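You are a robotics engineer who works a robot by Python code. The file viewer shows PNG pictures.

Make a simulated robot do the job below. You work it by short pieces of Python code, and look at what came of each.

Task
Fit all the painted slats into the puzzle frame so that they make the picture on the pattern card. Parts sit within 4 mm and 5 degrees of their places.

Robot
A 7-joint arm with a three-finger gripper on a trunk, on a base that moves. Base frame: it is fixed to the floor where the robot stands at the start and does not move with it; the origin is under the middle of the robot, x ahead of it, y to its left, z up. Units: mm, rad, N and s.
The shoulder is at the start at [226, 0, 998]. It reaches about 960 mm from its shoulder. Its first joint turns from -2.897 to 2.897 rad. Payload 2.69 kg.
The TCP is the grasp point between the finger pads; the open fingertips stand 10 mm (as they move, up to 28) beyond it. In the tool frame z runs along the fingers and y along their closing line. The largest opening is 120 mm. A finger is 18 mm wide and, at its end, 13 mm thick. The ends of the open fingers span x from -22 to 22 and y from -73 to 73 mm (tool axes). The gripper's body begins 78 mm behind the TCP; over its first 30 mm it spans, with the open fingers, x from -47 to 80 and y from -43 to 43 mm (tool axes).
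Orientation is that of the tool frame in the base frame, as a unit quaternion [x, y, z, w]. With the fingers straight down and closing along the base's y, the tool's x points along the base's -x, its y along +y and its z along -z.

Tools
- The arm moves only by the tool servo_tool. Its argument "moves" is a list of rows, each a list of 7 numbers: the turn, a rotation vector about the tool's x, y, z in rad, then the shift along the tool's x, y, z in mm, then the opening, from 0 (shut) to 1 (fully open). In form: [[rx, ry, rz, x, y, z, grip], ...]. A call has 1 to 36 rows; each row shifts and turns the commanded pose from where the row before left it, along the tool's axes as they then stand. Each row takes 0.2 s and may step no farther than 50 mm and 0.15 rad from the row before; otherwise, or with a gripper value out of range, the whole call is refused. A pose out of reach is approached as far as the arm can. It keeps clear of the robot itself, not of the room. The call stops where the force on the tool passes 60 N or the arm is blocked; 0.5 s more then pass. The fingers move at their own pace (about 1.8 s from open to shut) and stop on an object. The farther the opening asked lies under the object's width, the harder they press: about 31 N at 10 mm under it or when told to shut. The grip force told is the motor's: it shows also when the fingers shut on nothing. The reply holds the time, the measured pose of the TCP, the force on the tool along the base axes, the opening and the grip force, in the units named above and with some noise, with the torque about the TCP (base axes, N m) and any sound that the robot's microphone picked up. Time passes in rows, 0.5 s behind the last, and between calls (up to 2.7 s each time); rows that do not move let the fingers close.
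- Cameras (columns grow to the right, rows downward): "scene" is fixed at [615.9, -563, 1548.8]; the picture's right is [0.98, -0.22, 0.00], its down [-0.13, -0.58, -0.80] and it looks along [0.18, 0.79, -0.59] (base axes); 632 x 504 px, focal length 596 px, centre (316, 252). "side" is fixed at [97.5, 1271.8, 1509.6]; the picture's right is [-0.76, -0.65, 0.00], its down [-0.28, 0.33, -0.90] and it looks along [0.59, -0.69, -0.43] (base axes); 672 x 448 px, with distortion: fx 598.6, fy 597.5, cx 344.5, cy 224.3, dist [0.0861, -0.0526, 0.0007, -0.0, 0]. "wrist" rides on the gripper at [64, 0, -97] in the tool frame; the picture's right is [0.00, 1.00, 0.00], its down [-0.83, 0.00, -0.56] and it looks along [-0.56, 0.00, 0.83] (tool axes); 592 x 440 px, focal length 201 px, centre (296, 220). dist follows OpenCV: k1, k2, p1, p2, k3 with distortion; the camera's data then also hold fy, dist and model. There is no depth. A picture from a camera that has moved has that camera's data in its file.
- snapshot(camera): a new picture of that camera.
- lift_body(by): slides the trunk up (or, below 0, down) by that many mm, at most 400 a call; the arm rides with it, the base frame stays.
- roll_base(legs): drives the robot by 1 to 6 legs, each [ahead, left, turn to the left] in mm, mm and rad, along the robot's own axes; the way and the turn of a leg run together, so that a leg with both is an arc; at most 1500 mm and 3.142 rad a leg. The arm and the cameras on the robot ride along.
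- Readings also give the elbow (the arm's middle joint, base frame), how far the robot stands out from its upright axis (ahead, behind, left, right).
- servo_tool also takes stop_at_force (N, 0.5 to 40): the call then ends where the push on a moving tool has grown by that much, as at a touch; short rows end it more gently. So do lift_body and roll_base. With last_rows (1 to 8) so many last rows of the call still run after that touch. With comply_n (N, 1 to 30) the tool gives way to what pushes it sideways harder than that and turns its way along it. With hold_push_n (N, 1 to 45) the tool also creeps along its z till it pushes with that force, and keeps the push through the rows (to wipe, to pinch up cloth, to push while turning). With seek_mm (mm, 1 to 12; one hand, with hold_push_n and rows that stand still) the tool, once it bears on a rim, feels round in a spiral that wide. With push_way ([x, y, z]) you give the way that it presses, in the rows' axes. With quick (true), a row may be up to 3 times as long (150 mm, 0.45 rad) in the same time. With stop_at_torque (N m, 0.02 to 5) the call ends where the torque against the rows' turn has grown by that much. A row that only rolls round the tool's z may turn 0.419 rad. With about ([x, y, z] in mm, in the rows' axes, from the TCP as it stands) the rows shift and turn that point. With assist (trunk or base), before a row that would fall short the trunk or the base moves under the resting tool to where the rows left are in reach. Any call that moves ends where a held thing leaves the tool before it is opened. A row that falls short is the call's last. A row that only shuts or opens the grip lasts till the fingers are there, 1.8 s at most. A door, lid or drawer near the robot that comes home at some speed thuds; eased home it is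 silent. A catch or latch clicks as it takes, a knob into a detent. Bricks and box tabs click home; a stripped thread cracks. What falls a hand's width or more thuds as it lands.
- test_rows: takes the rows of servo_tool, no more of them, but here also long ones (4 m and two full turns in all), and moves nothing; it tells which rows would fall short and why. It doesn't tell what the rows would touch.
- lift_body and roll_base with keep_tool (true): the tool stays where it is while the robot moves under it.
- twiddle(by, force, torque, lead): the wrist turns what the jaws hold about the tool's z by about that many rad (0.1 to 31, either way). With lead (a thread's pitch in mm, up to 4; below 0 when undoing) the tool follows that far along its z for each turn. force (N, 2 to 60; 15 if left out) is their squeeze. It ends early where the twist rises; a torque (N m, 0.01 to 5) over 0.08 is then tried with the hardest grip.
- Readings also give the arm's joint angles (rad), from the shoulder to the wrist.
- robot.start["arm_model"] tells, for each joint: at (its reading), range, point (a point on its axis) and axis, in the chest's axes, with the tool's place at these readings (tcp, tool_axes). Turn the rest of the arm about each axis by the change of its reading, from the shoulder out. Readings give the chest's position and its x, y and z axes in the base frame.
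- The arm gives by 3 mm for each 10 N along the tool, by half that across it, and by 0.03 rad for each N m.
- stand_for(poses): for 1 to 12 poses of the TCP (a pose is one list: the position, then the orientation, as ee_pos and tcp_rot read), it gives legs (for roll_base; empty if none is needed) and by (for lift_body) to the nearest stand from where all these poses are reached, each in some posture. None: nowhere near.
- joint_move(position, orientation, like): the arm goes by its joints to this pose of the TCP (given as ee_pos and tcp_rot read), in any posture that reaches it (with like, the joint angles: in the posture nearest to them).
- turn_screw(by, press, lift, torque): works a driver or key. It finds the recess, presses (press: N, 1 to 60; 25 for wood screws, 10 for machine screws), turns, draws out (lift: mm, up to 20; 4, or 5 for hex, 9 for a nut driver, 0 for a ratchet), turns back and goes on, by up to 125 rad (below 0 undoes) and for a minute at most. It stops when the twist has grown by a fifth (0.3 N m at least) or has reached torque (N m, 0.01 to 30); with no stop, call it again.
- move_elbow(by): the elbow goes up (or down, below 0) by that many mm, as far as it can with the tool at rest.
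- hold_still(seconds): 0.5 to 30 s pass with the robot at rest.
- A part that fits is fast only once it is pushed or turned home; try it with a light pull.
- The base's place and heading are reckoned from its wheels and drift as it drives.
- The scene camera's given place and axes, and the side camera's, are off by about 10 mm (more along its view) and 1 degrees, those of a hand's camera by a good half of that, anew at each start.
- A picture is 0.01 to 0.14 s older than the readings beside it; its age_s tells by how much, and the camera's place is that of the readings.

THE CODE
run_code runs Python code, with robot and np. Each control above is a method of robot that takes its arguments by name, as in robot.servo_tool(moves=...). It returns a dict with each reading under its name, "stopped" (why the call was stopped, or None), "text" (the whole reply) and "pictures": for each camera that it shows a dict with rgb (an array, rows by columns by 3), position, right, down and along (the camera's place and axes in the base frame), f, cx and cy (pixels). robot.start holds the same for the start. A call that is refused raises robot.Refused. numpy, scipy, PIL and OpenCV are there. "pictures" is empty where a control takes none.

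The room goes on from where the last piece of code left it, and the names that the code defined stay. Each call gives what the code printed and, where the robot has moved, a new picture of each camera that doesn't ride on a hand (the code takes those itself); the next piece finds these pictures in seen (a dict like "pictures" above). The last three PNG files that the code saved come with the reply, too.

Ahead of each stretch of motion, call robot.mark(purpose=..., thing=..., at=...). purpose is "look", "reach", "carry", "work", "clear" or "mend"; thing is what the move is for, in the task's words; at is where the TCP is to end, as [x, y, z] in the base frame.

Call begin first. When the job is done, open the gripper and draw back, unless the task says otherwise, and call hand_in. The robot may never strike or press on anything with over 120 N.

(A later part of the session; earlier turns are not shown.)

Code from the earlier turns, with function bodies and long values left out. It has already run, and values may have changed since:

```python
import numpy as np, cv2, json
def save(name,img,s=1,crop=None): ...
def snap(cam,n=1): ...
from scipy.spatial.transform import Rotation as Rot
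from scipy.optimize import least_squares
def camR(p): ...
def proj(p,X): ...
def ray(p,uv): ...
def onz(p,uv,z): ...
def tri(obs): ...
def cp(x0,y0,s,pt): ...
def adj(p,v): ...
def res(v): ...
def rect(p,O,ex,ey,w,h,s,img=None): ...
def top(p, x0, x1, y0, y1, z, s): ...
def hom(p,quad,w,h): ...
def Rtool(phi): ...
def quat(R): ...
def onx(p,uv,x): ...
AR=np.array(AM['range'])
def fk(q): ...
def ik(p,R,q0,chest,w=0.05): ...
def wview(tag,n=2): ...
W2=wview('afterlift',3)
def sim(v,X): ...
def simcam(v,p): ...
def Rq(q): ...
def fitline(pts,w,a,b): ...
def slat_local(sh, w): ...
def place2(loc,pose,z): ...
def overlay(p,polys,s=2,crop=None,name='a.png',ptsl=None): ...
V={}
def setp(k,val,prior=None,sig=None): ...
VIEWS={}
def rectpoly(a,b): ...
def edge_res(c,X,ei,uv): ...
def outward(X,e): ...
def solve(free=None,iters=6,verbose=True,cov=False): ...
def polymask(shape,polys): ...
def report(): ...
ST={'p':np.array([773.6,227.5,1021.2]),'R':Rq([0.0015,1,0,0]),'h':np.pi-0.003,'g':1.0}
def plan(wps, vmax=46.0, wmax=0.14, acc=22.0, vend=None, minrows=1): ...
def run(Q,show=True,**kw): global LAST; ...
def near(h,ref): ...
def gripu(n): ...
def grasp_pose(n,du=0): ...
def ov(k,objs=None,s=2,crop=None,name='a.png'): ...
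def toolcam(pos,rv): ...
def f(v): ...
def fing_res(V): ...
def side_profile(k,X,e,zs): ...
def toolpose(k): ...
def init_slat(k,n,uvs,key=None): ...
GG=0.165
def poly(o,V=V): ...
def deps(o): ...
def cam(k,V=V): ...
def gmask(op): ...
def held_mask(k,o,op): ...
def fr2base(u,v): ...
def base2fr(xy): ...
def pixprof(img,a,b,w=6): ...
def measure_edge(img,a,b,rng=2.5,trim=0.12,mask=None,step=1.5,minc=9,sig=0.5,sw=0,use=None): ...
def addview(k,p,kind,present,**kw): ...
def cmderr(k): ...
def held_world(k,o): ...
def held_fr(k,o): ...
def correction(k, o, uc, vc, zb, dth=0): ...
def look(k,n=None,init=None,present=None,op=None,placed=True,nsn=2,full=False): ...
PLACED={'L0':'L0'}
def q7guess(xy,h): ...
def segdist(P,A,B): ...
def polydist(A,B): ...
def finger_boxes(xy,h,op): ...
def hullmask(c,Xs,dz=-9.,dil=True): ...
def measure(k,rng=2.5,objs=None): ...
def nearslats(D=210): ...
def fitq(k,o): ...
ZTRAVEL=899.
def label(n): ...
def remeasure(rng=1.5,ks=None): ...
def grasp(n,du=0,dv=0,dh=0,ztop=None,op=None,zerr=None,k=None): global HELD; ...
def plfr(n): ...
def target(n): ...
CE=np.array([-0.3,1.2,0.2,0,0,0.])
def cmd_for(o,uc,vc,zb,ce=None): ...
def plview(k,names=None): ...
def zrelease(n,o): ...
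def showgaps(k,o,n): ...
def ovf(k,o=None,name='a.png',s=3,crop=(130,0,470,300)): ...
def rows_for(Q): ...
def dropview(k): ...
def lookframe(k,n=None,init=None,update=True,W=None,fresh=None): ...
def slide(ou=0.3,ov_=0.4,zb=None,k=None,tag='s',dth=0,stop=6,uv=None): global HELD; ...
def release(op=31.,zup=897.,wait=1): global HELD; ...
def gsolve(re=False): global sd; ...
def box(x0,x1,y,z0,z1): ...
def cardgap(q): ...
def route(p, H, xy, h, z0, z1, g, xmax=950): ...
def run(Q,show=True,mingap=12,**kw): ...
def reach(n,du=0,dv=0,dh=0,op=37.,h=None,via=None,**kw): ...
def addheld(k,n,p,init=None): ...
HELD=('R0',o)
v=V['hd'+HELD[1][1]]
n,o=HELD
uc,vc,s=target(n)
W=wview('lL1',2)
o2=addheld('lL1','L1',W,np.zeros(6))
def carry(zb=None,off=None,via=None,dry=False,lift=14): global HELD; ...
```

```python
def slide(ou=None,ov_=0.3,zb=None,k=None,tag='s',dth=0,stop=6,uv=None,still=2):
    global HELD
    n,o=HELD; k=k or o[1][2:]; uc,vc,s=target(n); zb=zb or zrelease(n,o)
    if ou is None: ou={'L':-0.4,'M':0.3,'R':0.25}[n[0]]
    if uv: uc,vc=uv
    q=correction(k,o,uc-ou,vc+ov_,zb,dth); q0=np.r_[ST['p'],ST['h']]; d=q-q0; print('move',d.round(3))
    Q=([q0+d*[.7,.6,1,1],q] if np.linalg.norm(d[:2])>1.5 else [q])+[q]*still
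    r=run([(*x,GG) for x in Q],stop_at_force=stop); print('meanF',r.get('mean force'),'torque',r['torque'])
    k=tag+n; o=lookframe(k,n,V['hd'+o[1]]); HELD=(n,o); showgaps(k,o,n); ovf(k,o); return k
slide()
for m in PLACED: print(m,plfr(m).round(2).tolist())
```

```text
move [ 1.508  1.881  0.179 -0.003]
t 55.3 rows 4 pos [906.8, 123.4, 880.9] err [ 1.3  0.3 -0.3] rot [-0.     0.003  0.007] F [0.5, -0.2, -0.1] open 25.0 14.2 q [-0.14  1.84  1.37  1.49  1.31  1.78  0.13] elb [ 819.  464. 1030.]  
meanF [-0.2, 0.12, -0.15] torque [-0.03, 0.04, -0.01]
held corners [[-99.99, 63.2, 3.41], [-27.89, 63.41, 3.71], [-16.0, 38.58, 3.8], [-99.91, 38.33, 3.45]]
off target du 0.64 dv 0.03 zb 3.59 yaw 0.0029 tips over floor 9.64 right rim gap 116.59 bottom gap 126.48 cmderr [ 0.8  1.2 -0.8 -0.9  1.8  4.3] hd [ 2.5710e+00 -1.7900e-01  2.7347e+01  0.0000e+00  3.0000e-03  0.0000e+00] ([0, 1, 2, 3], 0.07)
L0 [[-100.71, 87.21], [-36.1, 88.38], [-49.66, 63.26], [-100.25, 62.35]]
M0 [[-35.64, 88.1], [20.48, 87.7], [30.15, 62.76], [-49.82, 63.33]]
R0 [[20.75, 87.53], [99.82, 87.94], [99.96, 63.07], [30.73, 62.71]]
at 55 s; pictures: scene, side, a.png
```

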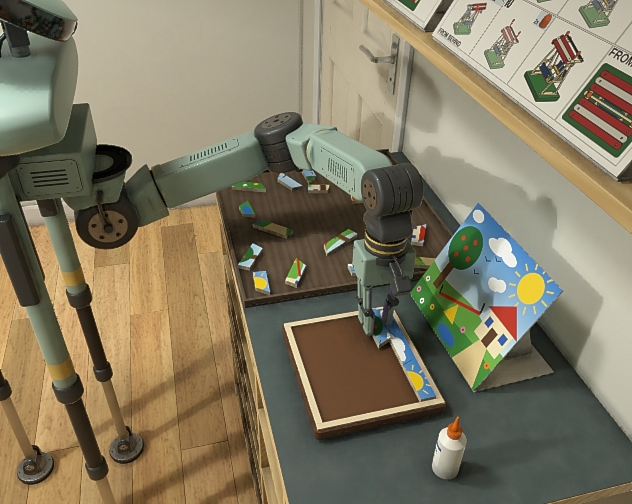

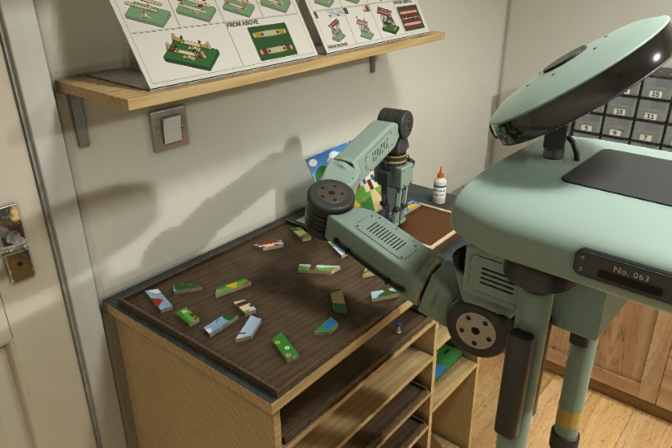

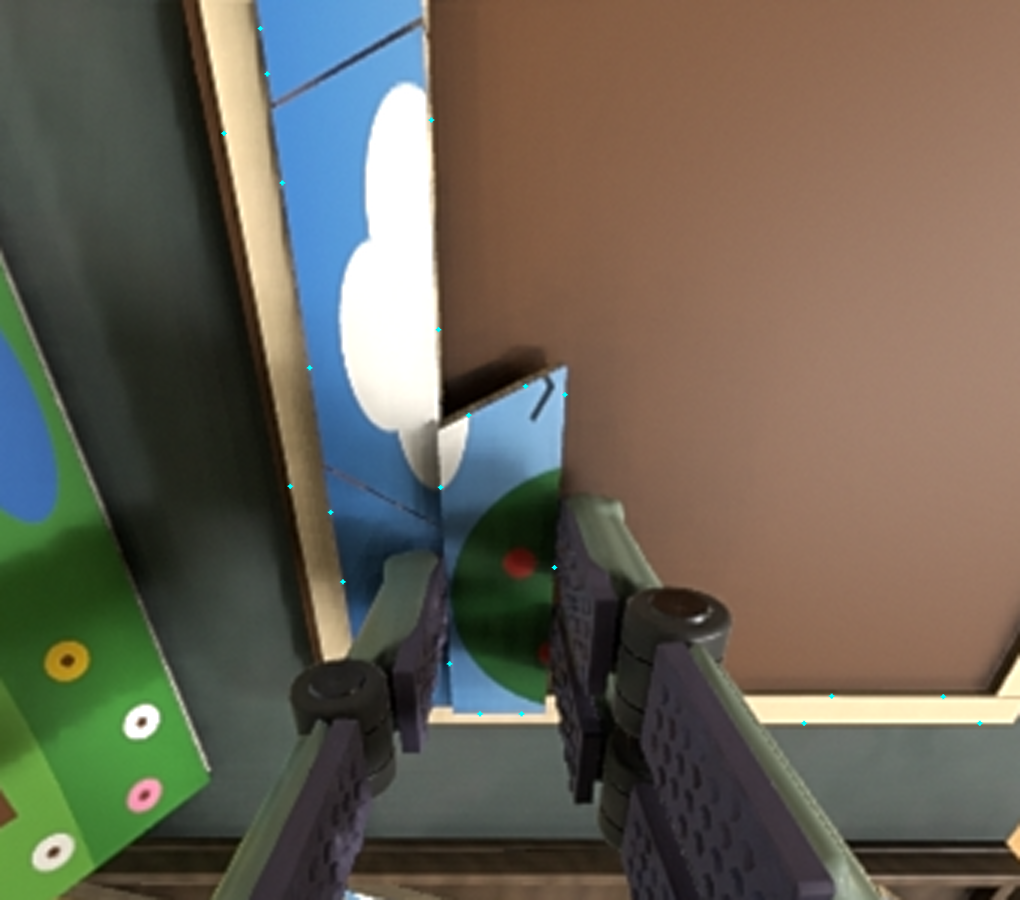

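```python
def plview(k,names=None):
    out={}
    for n in PLACED:
        key=n+k; v=V['pl'+PLACED[n]].copy(); v[2]=near(v[2],V['fr'][2]); m=v.copy(); m[2]=0.5*(v[2]+V['fr'][2])
        setp('pl'+key,v,prior=m,sig=[.35,.35,.005]); out[key]='pl'
    return out
release(); gsolve()
for m in PLACED: print(m,plfr(m).round(2).tolist())
```

```text
t 56.7 rows 4 pos [905.8, 124.1, 897.6] err [0.3 1.  0.6] rot [-0.     0.003  0.001] F [-0.3, -0.8, 0.0] open 30.9 0.0 q [-0.14  1.86  1.35  1.47  1.29  1.81  0.14] elb [ 815.  461. 1040.]  
placed [[-99.72, 62.7], [-27.62, 62.69], [-15.81, 37.82], [-99.72, 37.84]] ([1, 2, 3], 0.28) half [100.59  88.15]
n 1546 med|r| 0.094 p90 0.316
w 24.873 rowlen 200.02 fdim [220.32 195.53 201.16 176.3 ] fr [857.4689  59.272   -1.5426] zrim 844.19 ztray 833.33 zpl 849.43 t 2.4
L0 [[-100.7, 87.46], [-36.1, 88.23], [-49.82, 63.19], [-100.4, 62.59]]
M0 [[-35.72, 88.03], [20.4, 87.65], [30.08, 62.71], [-49.88, 63.26]]
R0 [[20.7, 87.49], [99.77, 87.77], [99.87, 62.89], [30.63, 62.65]]
L1 [[-99.63, 62.72], [-27.56, 62.7], [-15.72, 37.82], [-99.63, 37.85]]
at 57 s; pictures: scene, side, b.png
```

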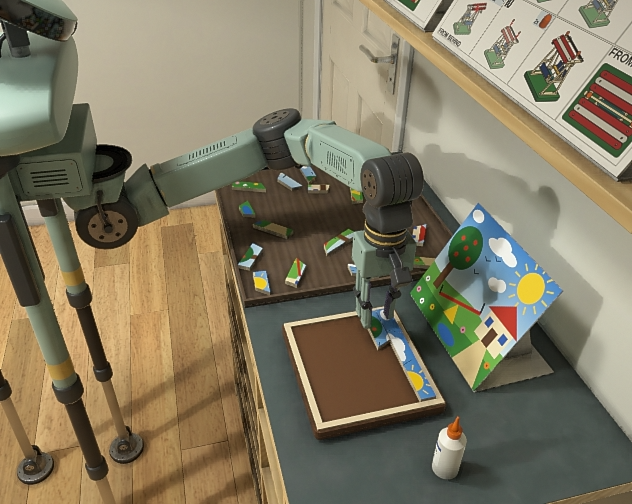

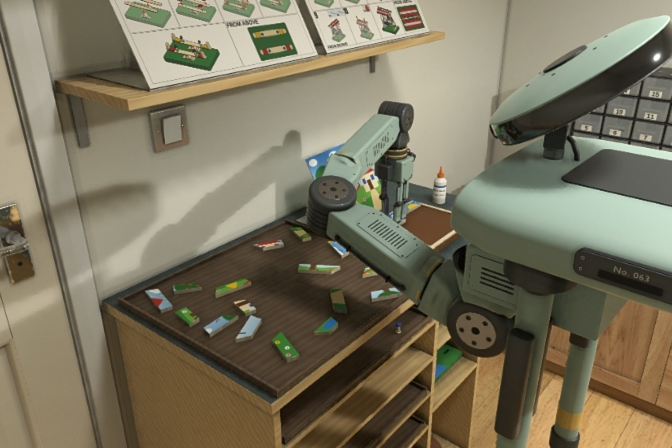

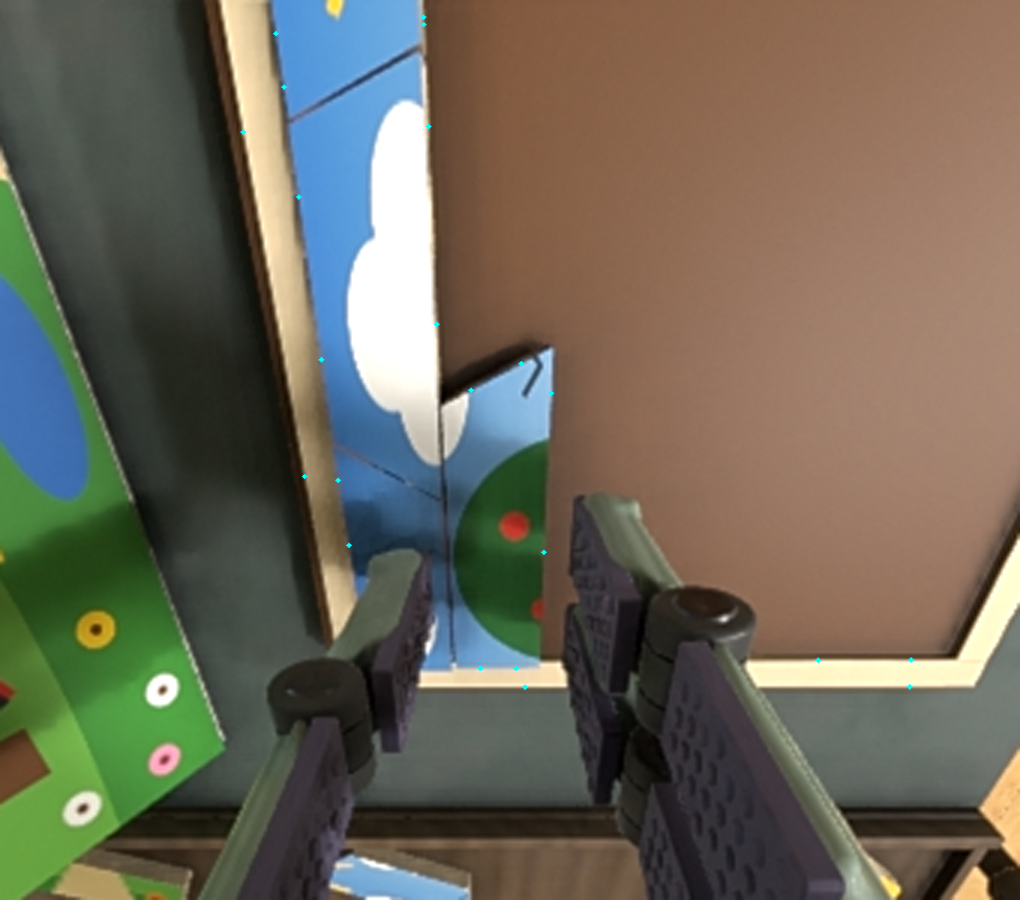

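```python
def topview(k,x0,x1,y0,y1,z,s,polys=(),gain=1.6):
    im=np.clip(top(cam(k)|{'rgb':VIEWS[k]['p']['rgb']},x0,x1,y0,y1,z,s)*gain,0,255).astype(np.uint8).copy()
    for P in polys:
        uv=np.c_[(y1-P[:,1])*s,(x1-P[:,0])*s]-.5
        cv2.polylines(im,[np.round(uv*16).astype(np.int32)],True,(255,0,255),1,cv2.LINE_AA,4)
    return im
c=cam('W2'); img=W2['rgb'].astype(np.float32)
for zr in(834.5,):
    for nm,a,b in[('right in',(305+71/6,70+90/6),(305+52/6,70+770/6)),('right in far',(313.6,200),(311,300)),('near in',(305+90/6,70+71/6),(305+1100/6,70+39/6))]:
        a=np.array(a);b=np.array(b); m=measure_edge(img,a,b,1.5,minc=3); P,N,fr_=fitline(*m,a,b); print(nm,onz(c,P,zr).round(1),N)
polys=[]
for n,du,op in[('M1',-14,29),('R5',10,30)]:
    xy,h=grasp_pose(n,du); polys+=finger_boxes(xy,h,op)+[poly(('tr',n))[:,:2]]
save('a.png',np.hstack([topview('W2',880,1130,235,345,834.5,4.5,polys),topview('W6',880,1130,235,345,834.5,4.5,polys)]))
print(V['shM1'],gripu('M1'))
```

```text
right in [[736.5 252.1 834.5]
 [811.6 254.1 834.5]] 27.810025672871586
right in far [[ 902.8  256.8  834.5]
 [1032.9  260.6  834.5]] 22.67675884163792
near in [[704.3 295.4 834.5]
 [701.7 398.7 834.5]] 79.61851343721905
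[-39.97653029  42.7711828   25.30728184 -28.10195266] -1.3973354064412025
at 57 s; pictures: a.png
```

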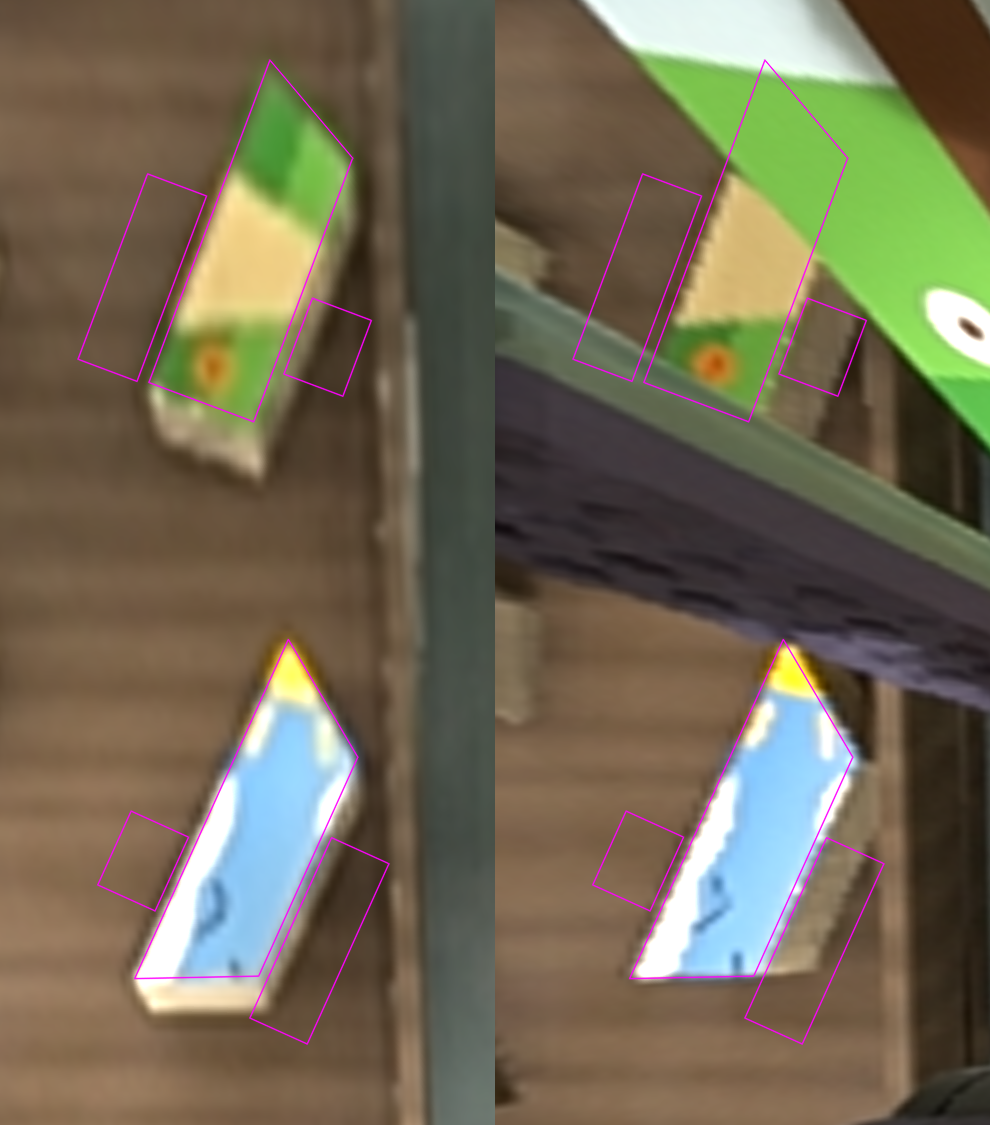

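```python
reach('M1',du=-17,dv=1.4,op=32)
xy,h=grasp_pose('M1',-17); xy=xy+1.4*np.array([-np.sin(h),np.cos(h)])
save('b.png',topview('rM1',880,1010,240,345,834.5,7,finger_boxes(xy,h,32)+[poly(('tr','M1'))[:,:2]]))
```

```text
t 59.2 rows 11 pos [929.3, 298.0, 879.6] err [1.7 1.9 0.5] rot [ 0.002 -0.002  0.004] F [0.0, -0.1, 0.2] open 30.9 0.1 q [-0.61  1.9   1.36  1.74  1.21  1.71 -0.78] elb [ 766.  616. 1054.]  
fit ([0, 1, 2, 3], 0.22) cmderr [-0.2  0.4 -0.3  1.9 -1.7  0.7] camd [-0.1 -0.9 -0.3]
at 59 s; pictures: scene, side, a.png, b.png
```

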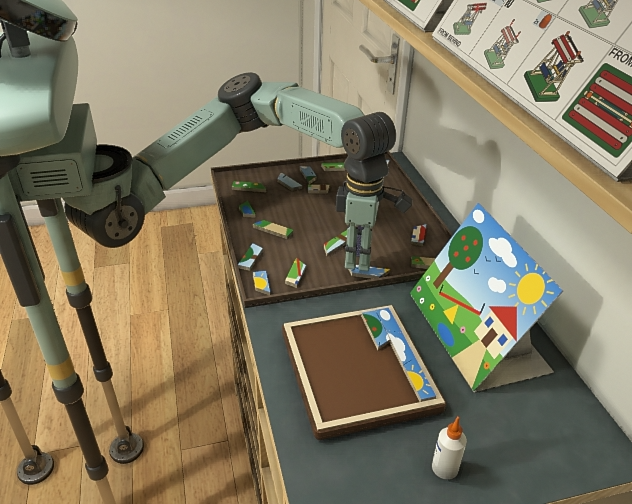

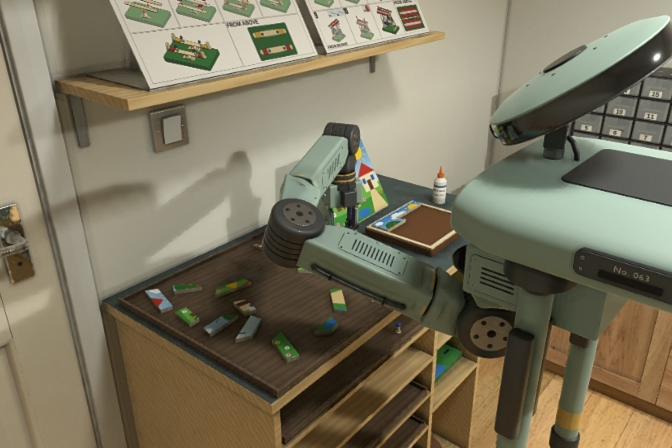

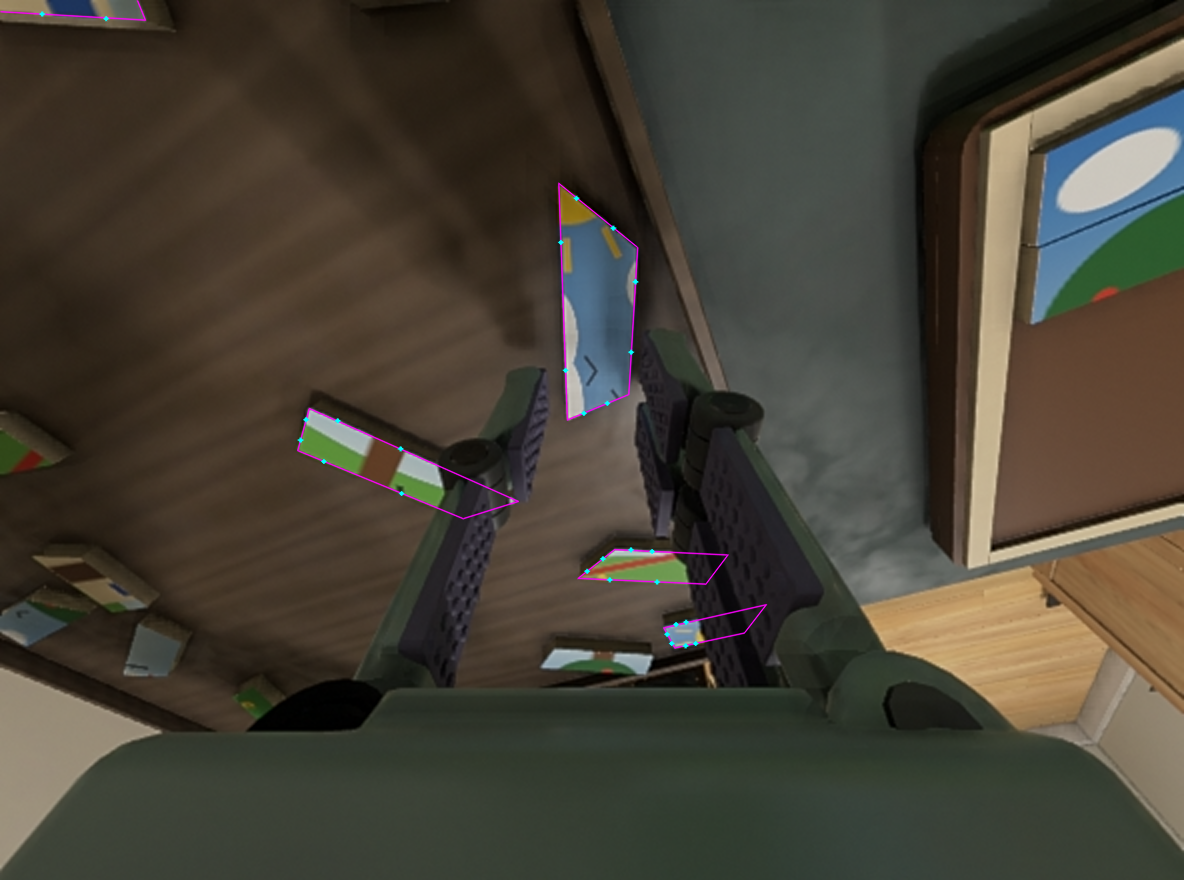

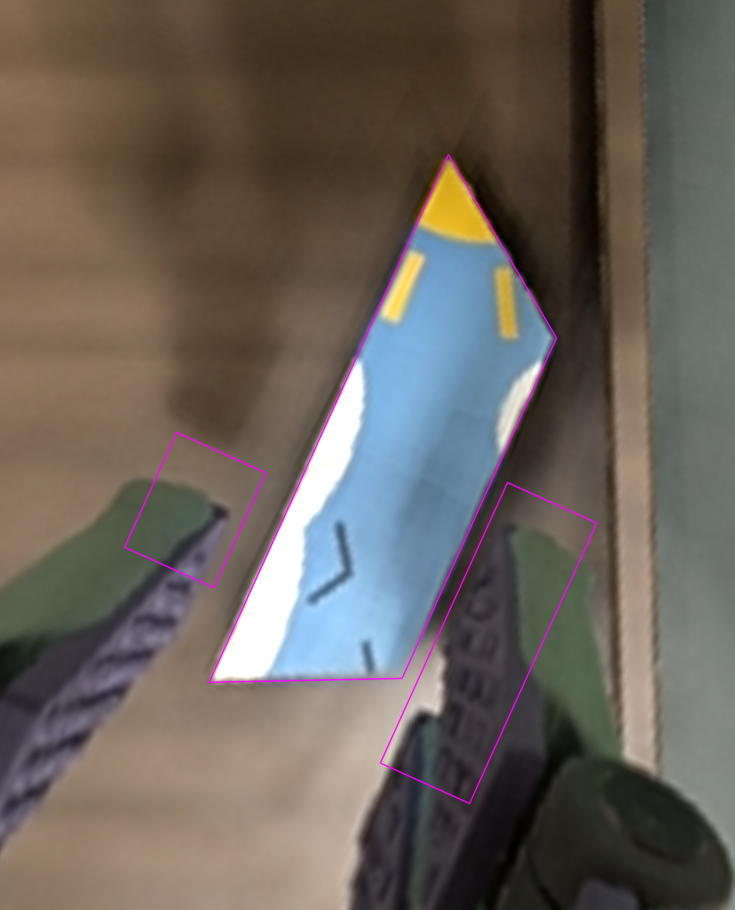

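```python
ZTOP=25.6
grasp('M1',du=-17,dv=0.7)
```

```text
t 61.2 rows 6 pos [929.4, 294.8, 859.8] err [ 1.9 -0.3  0.6] rot [ 0.002 -0.002  0.003] F [-0.5, -0.1, 0.6] open 25.0 13.7 q [-0.61  1.87  1.38  1.77  1.24  1.69 -0.79] elb [ 771.  618. 1038.]  
held [ 1.7959e+01 -2.7800e-01  2.5637e+01  0.0000e+00  0.0000e+00 -4.0000e-03] ([0, 1, 2, 3], 0.21) cmderr [ 0.3  1.1 -0.6  2.2 -1.6  2.8] ztop by tray 25.26 torque [-0.02, -0.02, 0.01]
at 61 s; pictures: scene, side, a.png
```

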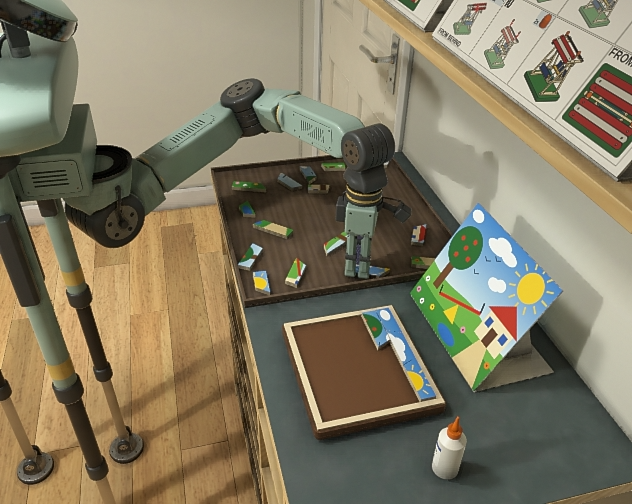

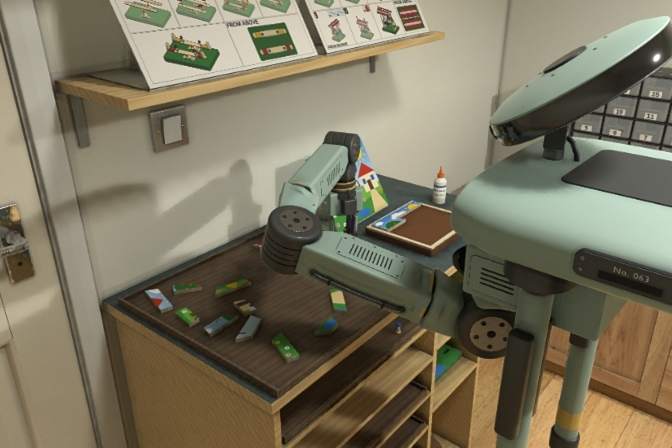

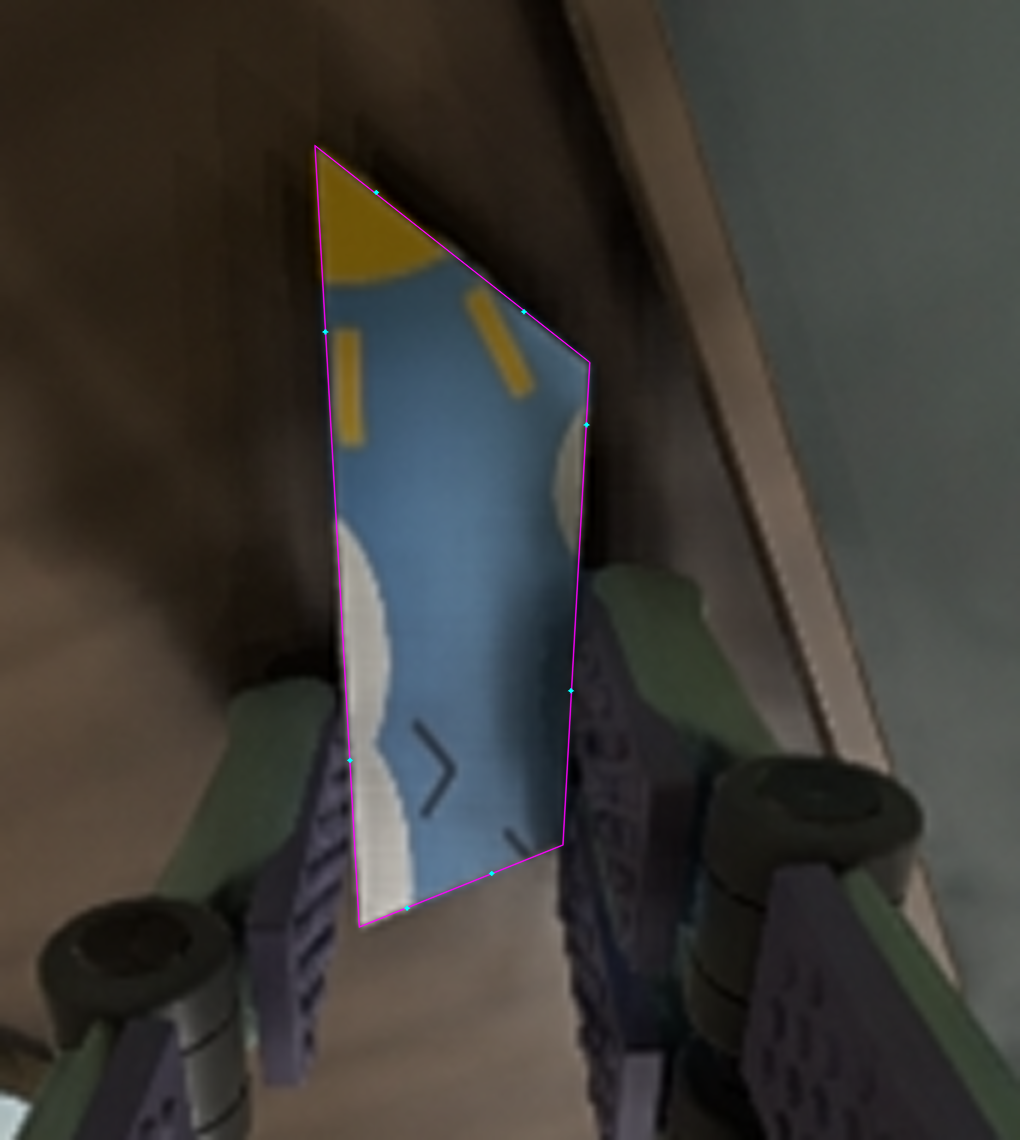

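```python
def packed(n):
    a=V['fdim'][2]/2; u=-a
    for c in 'LMR':
        sh=V['sh'+c+n[1]]
        if c==n[0]: return u-(sh[0]+sh[3])/2
        u+=(sh[1]+sh[2]-sh[0]-sh[3])/2
_showgaps=showgaps
def showgaps(k,o,n):
    _showgaps(k,o,n); print('packed du %.2f'%(held_fr(k,o)[:,0].mean()-packed(n)))
def stdoff(n):
    s=target(n)[2]; return (2.5,-3.7) if n[0]=='L' else (3.7*s+3.0*np.hypot(1,s),-3.7)
CE[:3]=[0,1.2,-0.7]; carry(off=stdoff('M1'))
```

```text
t 64.5 rows 15 pos [905.3, 61.8, 881.3] err [ 0.9  1.7 -0.2] rot [0.003 0.003 0.004] F [-0.5, 0.1, -0.6] open 25.0 13.1 q [0.04 1.86 1.43 1.31 1.32 1.78 0.14] elb [ 816.  401. 1033.]  
held corners [[-23.36, 59.9, 6.09], [59.4, 60.19, 5.94], [42.03, 35.26, 6.01], [-11.38, 35.07, 6.11]]
off target du 4.63 dv -3.23 zb 6.04 yaw 0.0035 tips over floor 10.40 right rim gap 41.18 bottom gap 123.22 cmderr [ 0.5  2.  -0.1  1.9  2.2  1.4] hd [ 1.8207e+01 -2.8800e-01  2.5626e+01  1.0000e-03  0.0000e+00 -6.0000e-03] ([0, 1, 2, 3], 0.88)
packed du 5.21
at 65 s; pictures: scene, side, a.png
```

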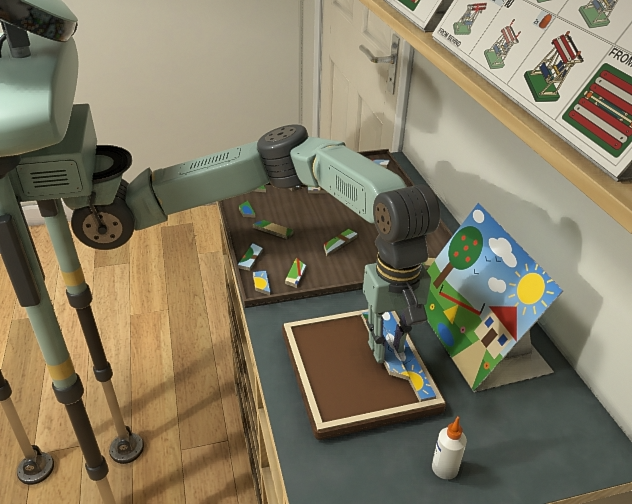

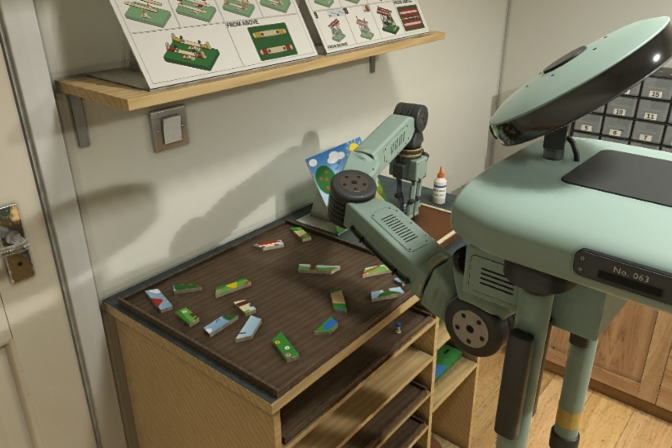

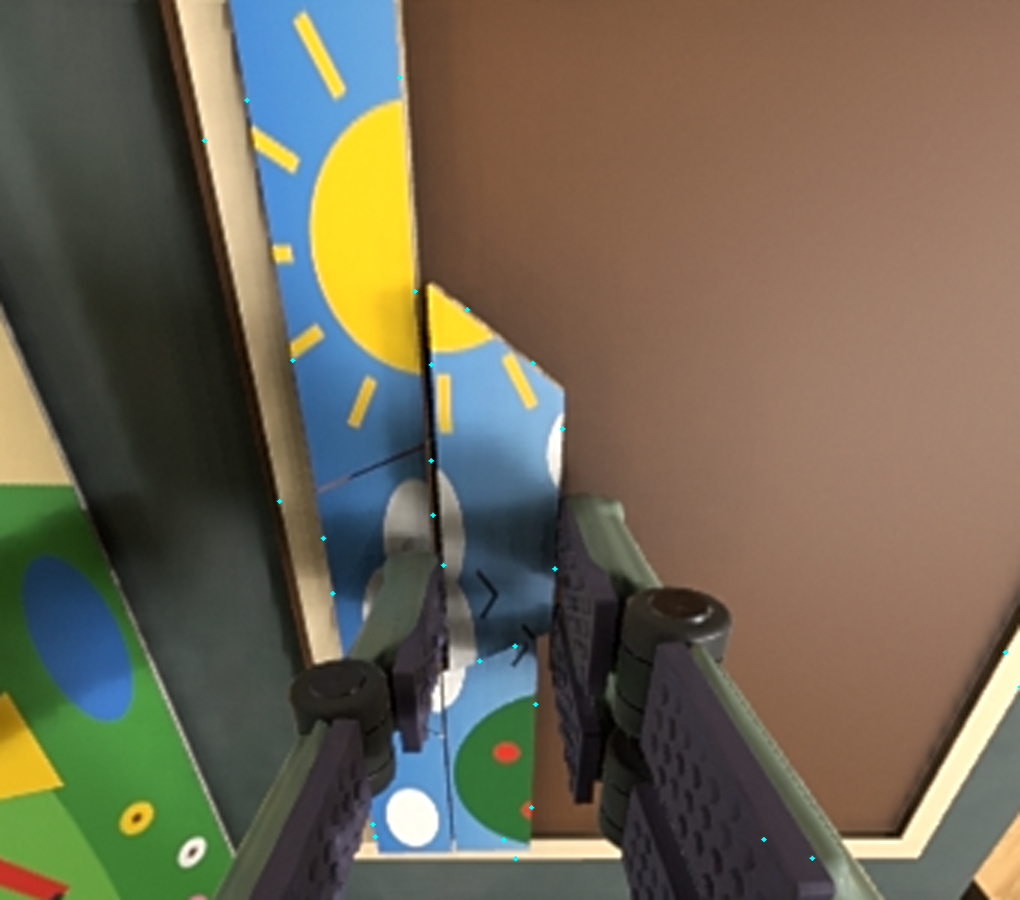

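```python
def snug(ou=0.15,ov_=0.5,**kw):
    n,o=HELD; uc,vc,s=target(n)
    return slide(ou=ou,ov_=ov_,uv=(packed(n),vc),**kw)
snug()
```

```text
move [ 3.645e+00  5.466e+00 -5.630e-01 -3.000e-03]
t 65.5 rows 4 pos [908.7, 67.3, 881.0] err [0.7 1.7 0.1] rot [0.003 0.003 0.007] F [-0.2, 0.4, -0.3] open 25.0 13.9 q [0.03 1.86 1.42 1.32 1.32 1.78 0.15] elb [ 813.  405. 1034.]  
meanF [-0.11, 0.15, -0.41] torque [0.0, -0.02, 0.0]
held corners [[-28.89, 62.64, 5.66], [53.87, 62.93, 5.58], [36.49, 37.99, 5.69], [-16.91, 37.8, 5.74]]
off target du -0.82 dv -0.50 zb 5.67 yaw 0.0036 tips over floor 10.08 right rim gap 46.71 bottom gap 125.95 cmderr [-0.5  2.1  0.1  1.1  4.3  5.8] hd [ 1.8210e+01 -2.5200e-01  2.5689e+01  1.0000e-03  0.0000e+00 -5.0000e-03] ([0, 1, 2, 3], 0.72)
packed du -0.32
at 66 s; pictures: scene, side, a.png
```

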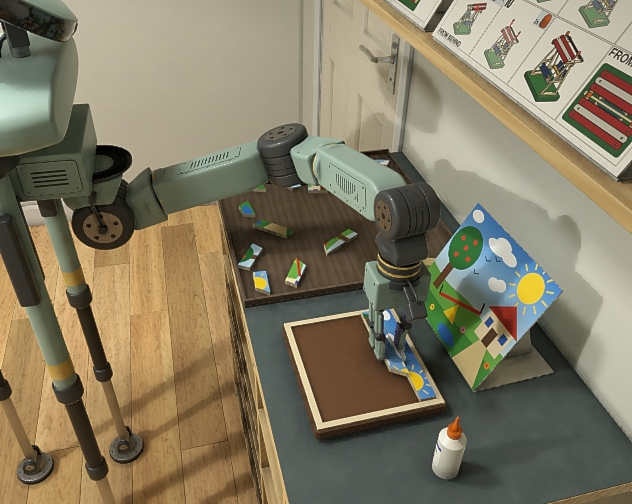

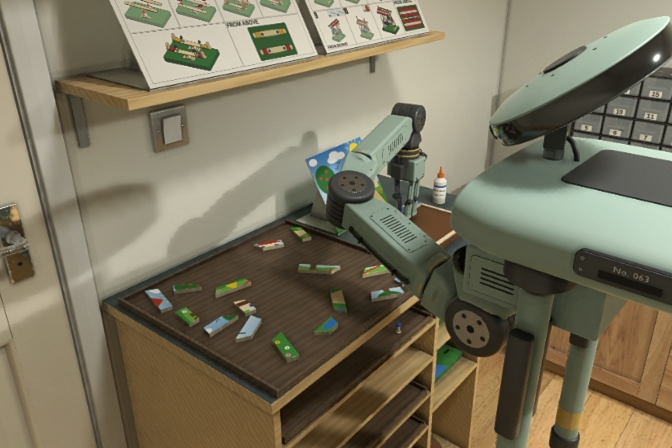

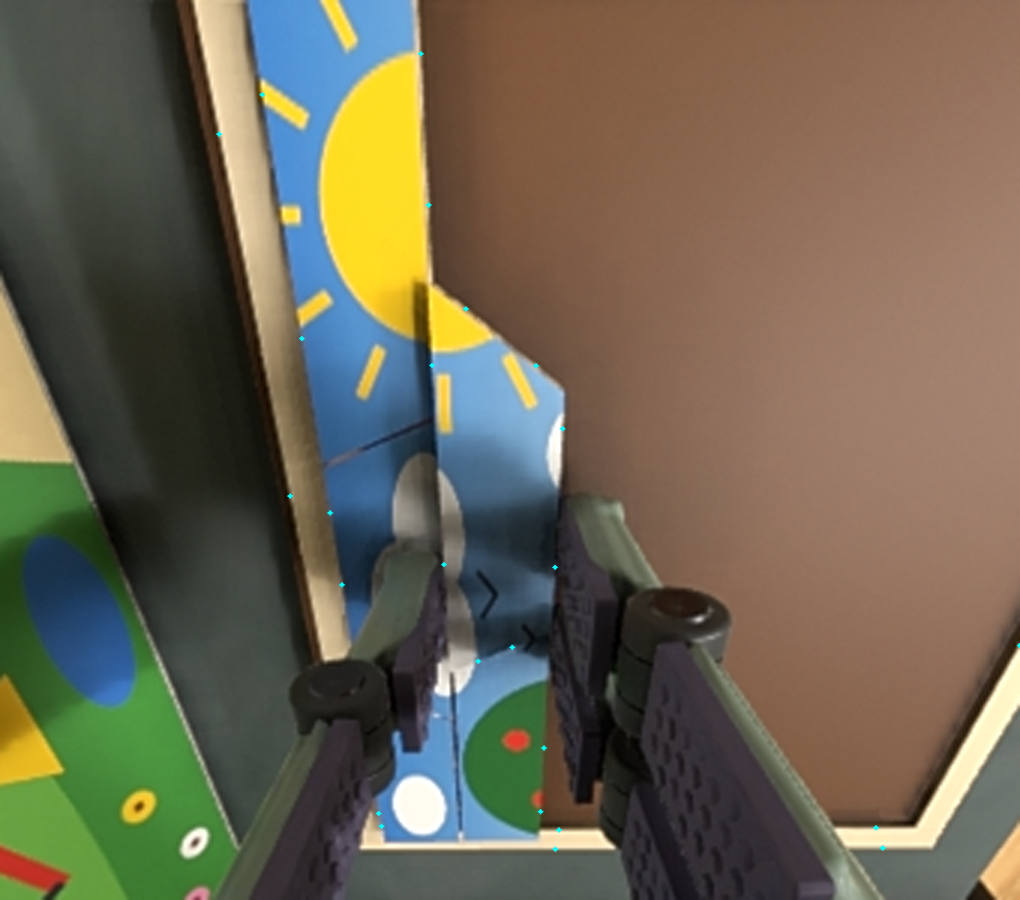

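```python
release(); gsolve()
for m in PLACED: print(m,plfr(m).round(2).tolist())
xy,h=grasp_pose('R1'); print(xy,np.degrees(h))
for hh,dh in[(np.radians(88),0),(np.radians(448),0),(np.radians(88),0.25),(np.radians(448),-0.25)]:
    h0=near(h,hh)+dh
    Q=plan(route(ST['p'],ST['h'],xy,h0,902,892,0.3)+[(*xy,879,h0,.3),(*xy,859,h0,.3)],acc=16)
    print(np.degrees(h0).round(),len(Q),robot.test_rows(moves=rows_for(Q))['text'])
```

```text
t 67.1 rows 5 pos [908.1, 66.2, 896.0] err [ 0.1  0.6 -1. ] rot [ 0.001  0.001 -0.001] F [-0.2, -0.3, 0.3] open 31.4 0.1 q [0.04 1.88 1.41 1.29 1.31 1.8  0.17] elb [ 809.  404. 1039.]  
placed [[-28.82, 62.9], [53.94, 62.36], [36.32, 37.6], [-17.09, 37.95]] ([1, 2], 0.04) half [100.58  88.15]
n 1704 med|r| 0.092 p90 0.315
w 24.869 rowlen 200.01 fdim [219.99 195.13 200.92 176.01] fr [857.6704  59.3062  -1.5424] zrim 844.36 ztray 833.28 zpl 849.54 t 3.8
L0 [[-100.52, 87.38], [-35.94, 87.5], [-49.91, 62.6], [-100.47, 62.51]]
M0 [[-35.77, 87.51], [20.34, 87.57], [30.21, 62.71], [-49.74, 62.63]]
R0 [[20.79, 87.66], [99.84, 87.69], [99.86, 62.82], [30.65, 62.79]]
L1 [[-99.59, 62.09], [-27.57, 62.14], [-15.67, 37.28], [-99.56, 37.23]]
M1 [[-29.03, 62.79], [53.85, 62.26], [36.16, 37.5], [-17.25, 37.85]]
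[739.52549167 304.49988306] 88.08022934945738
88.0 27 every row is in reach
448.0 26 every row is in reach
102.0 25 every row is in reach
434.0 24 every row is in reach
at 67 s; pictures: scene, side, b.png
```

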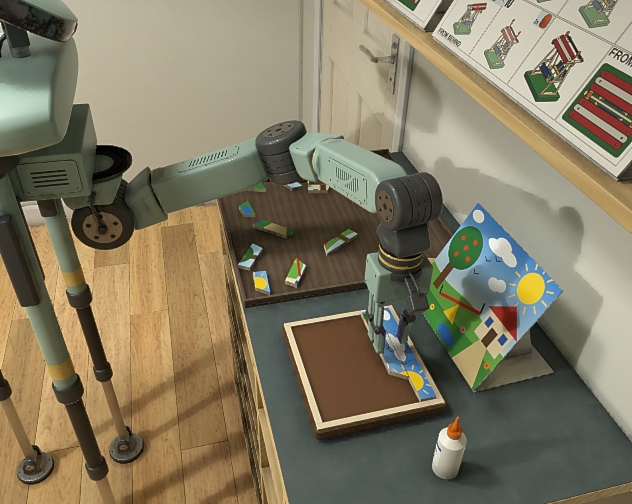

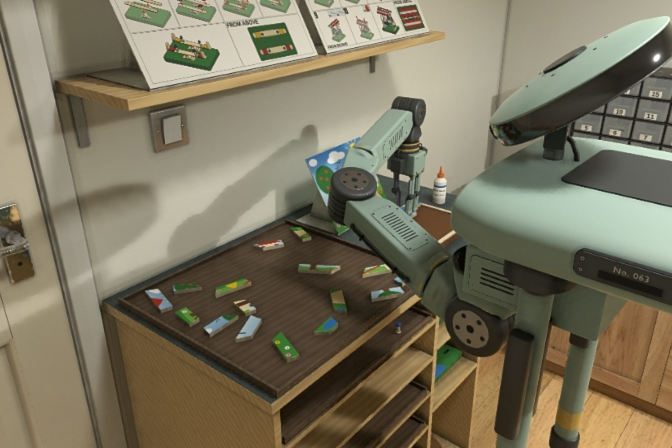

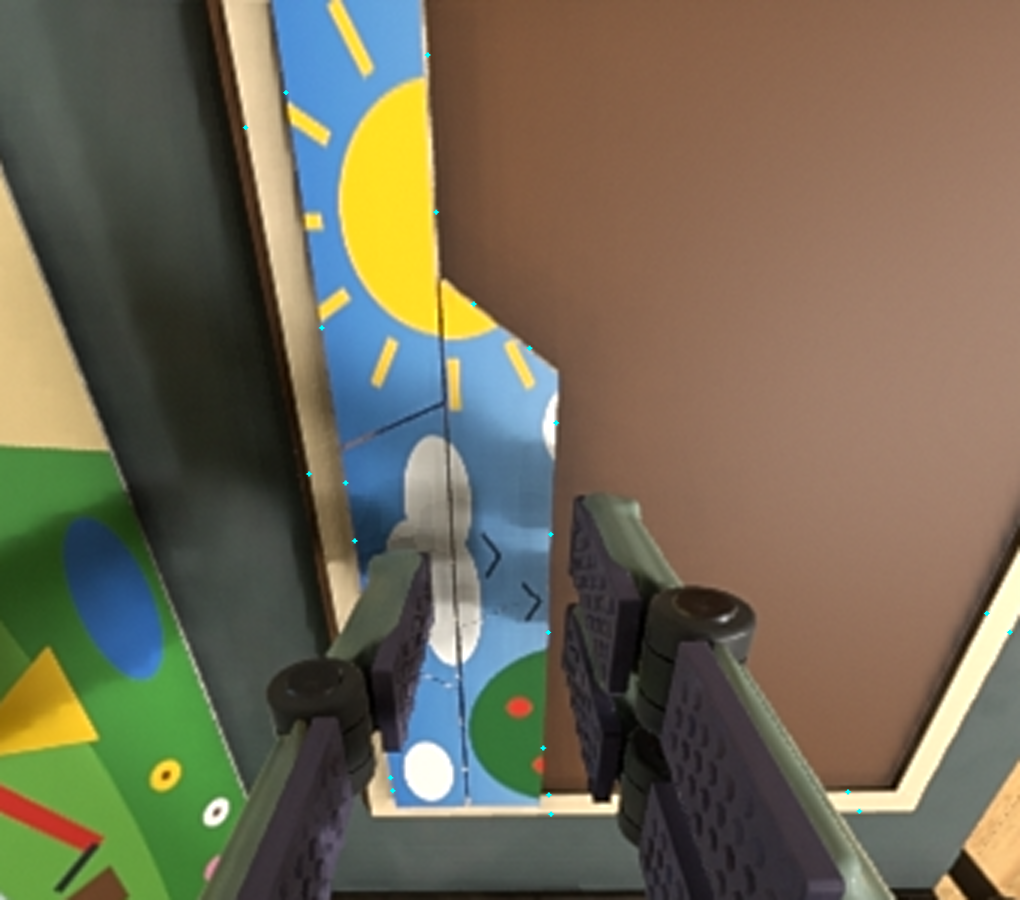

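```python
setp('fdim',[220.4,195.55,201.25,176.3],sig=0.03)
gsolve()
def family(p,h):
    ch=np.array(LAST['chest position']); out=[]
    for ze in(940,980,1020,1060,1100,1125):
        def f(q):
            a,B,P=fk(q); return np.r_[a+ch-p,200*Rot.from_matrix(B@Rtool(h).T).as_rotvec(),(P[3][2]+ch[2]-ze)*.3]
        q0=np.array(LAST['joint angles']); q0[6]=q7guess(p[:2],h); sh=ch[:2]+[100,0]; d=p[:2]-sh; D=np.linalg.norm(d); q0[0]=-(np.arctan2(d[1],d[0])+np.arccos(min(D/690,1))); q0[3]=2*np.arccos(min(D/700,1))+.27
        o=least_squares(f,q0); q=o.x; ok=((q>AR[:,0])&(q<AR[:,1])).all()
        print(ze,q.round(2),'ok' if ok else 'LIMIT',np.round(fk(q)[2][3]+ch),round(o.cost,2))
family(np.array([*xy,859.]),np.radians(88))
```

```text
n 1704 med|r| 0.091 p90 0.312
w 24.896 rowlen 200.24 fdim [220.39 195.52 201.25 176.32] fr [857.5301  59.1214  -1.5424] zrim 844.27 ztray 833.22 zpl 849.54 t 4.4
940 [-0.6   1.55  1.01  2.33  1.17  1.98  2.93] ok [787. 628. 940.] 0.0
980 [-0.66  1.67  1.07  2.33  1.14  1.85  2.99] ok [772. 646. 980.] 0.0
1020 [-0.73  1.79  1.11  2.33  1.09  1.73  3.05] LIMIT [ 753.  658. 1020.] 0.0
1060 [-0.79  1.91  1.15  2.33  1.04  1.62  3.11] LIMIT [ 732.  665. 1060.] 0.0
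1100 [-0.84  2.03  1.19  2.33  0.98  1.5   3.19] LIMIT [ 707.  665. 1100.] 0.0
1125 [-0.88  2.12  1.21  2.33  0.94  1.43  3.24] LIMIT [ 689.  661. 1125.] 0.0
at 67 s; pictures: none, as the robot has not moved
```

```python
reach('R1',dh=0.09,op=35,h=np.radians(88))
```

```text
t 72.4 rows 25 pos [740.9, 305.0, 878.4] err [ 1.7  0.3 -0.4] rot [-0.005 -0.006  0.001] F [0.5, -0.1, 0.1] open 35.2 0.1 q [-0.68  1.71  1.03  2.31  1.1   1.86  2.91] elb [769. 650. 998.]  
fit ([0, 1, 2, 3], 0.18) cmderr [ 0.3  1.6 -1.2 -6.2 -1.6  0.4] camd [ 1.4  0.9 -0.3]
at 72 s; pictures: scene, side, a.png
```

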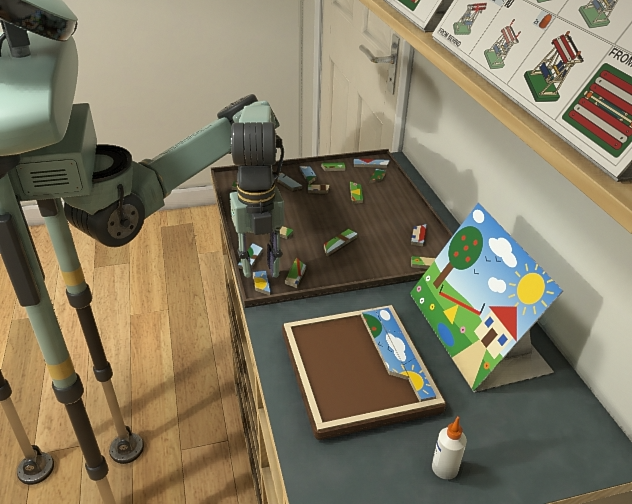

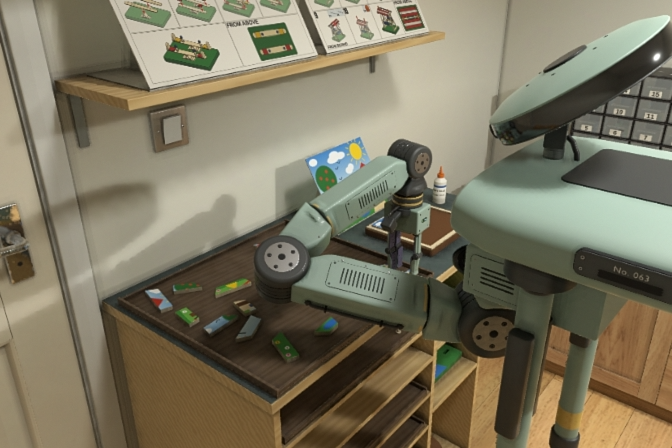

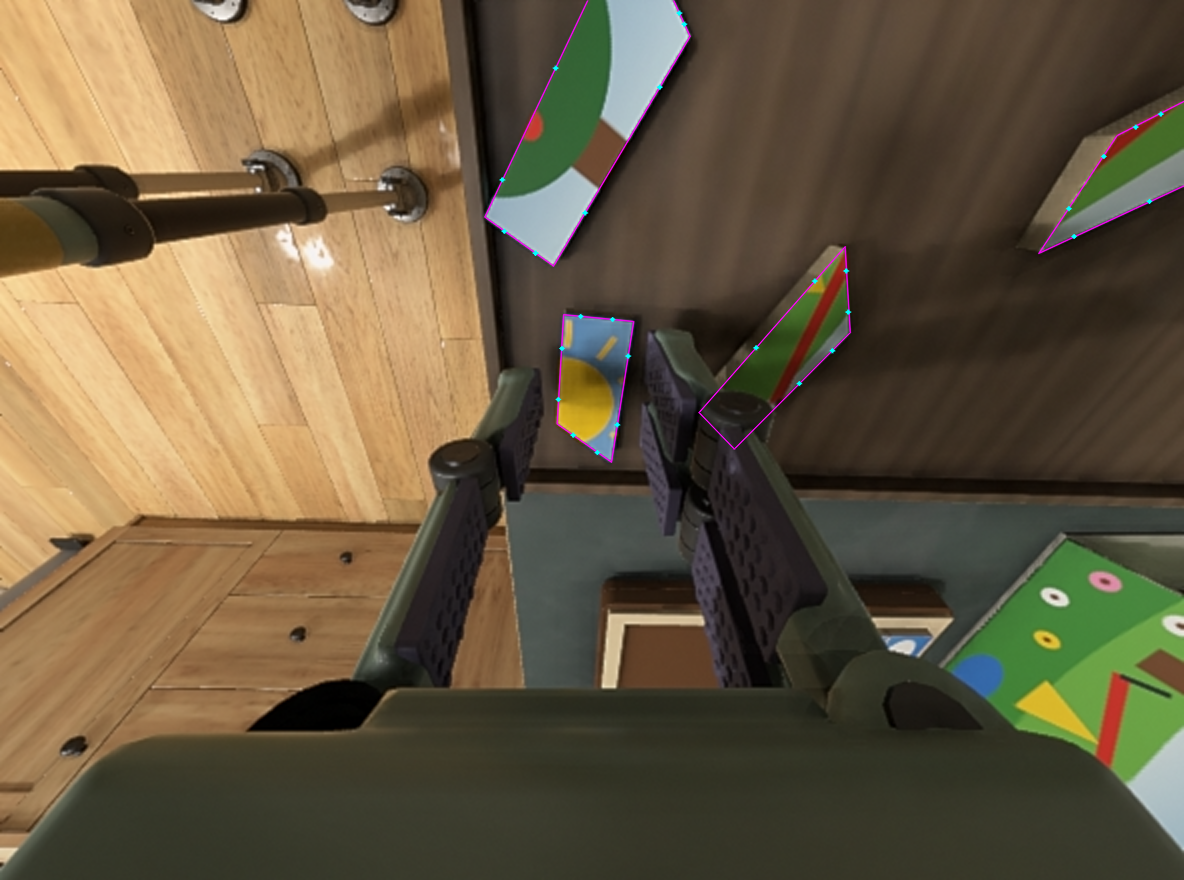

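```python
xy,h=grasp_pose('R1'); xy=xy-0.5*np.array([-np.sin(h),np.cos(h)])
im=topview('rR1',680,800,250,430,834.5,5,finger_boxes(xy,h+.09,35)+[poly(('tr','R1'))[:,:2]]+finger_boxes(*grasp_pose('L3',9),31)); save('b.png',im)
print(np.vstack(finger_boxes(xy,h+.09,35))[:,0].min())
grasp('R1',dv=-0.5,dh=0.09)
```

```text
707.9382497941077
t 74.4 rows 6 pos [740.8, 304.4, 860.8] err [1.2 1.3 0.7] rot [-0.003 -0.003  0.004] F [0.0, 1.5, -0.6] open 24.8 12.2 q [-0.68  1.68  1.07  2.33  1.14  1.84  2.92] elb [768. 647. 984.]  
held [-5.4210e+00 -1.2700e-01  2.7182e+01 -1.0000e-03 -1.0000e-03 -5.0000e-03] ([0, 1, 2, 3], 0.13) cmderr [-0.   1.7 -0.5 -4.6 -0.4 -0.9] ztop by tray 26.39 torque [-0.06, 0.0, -0.01]
at 74 s; pictures: scene, side, b.png, a.png
```

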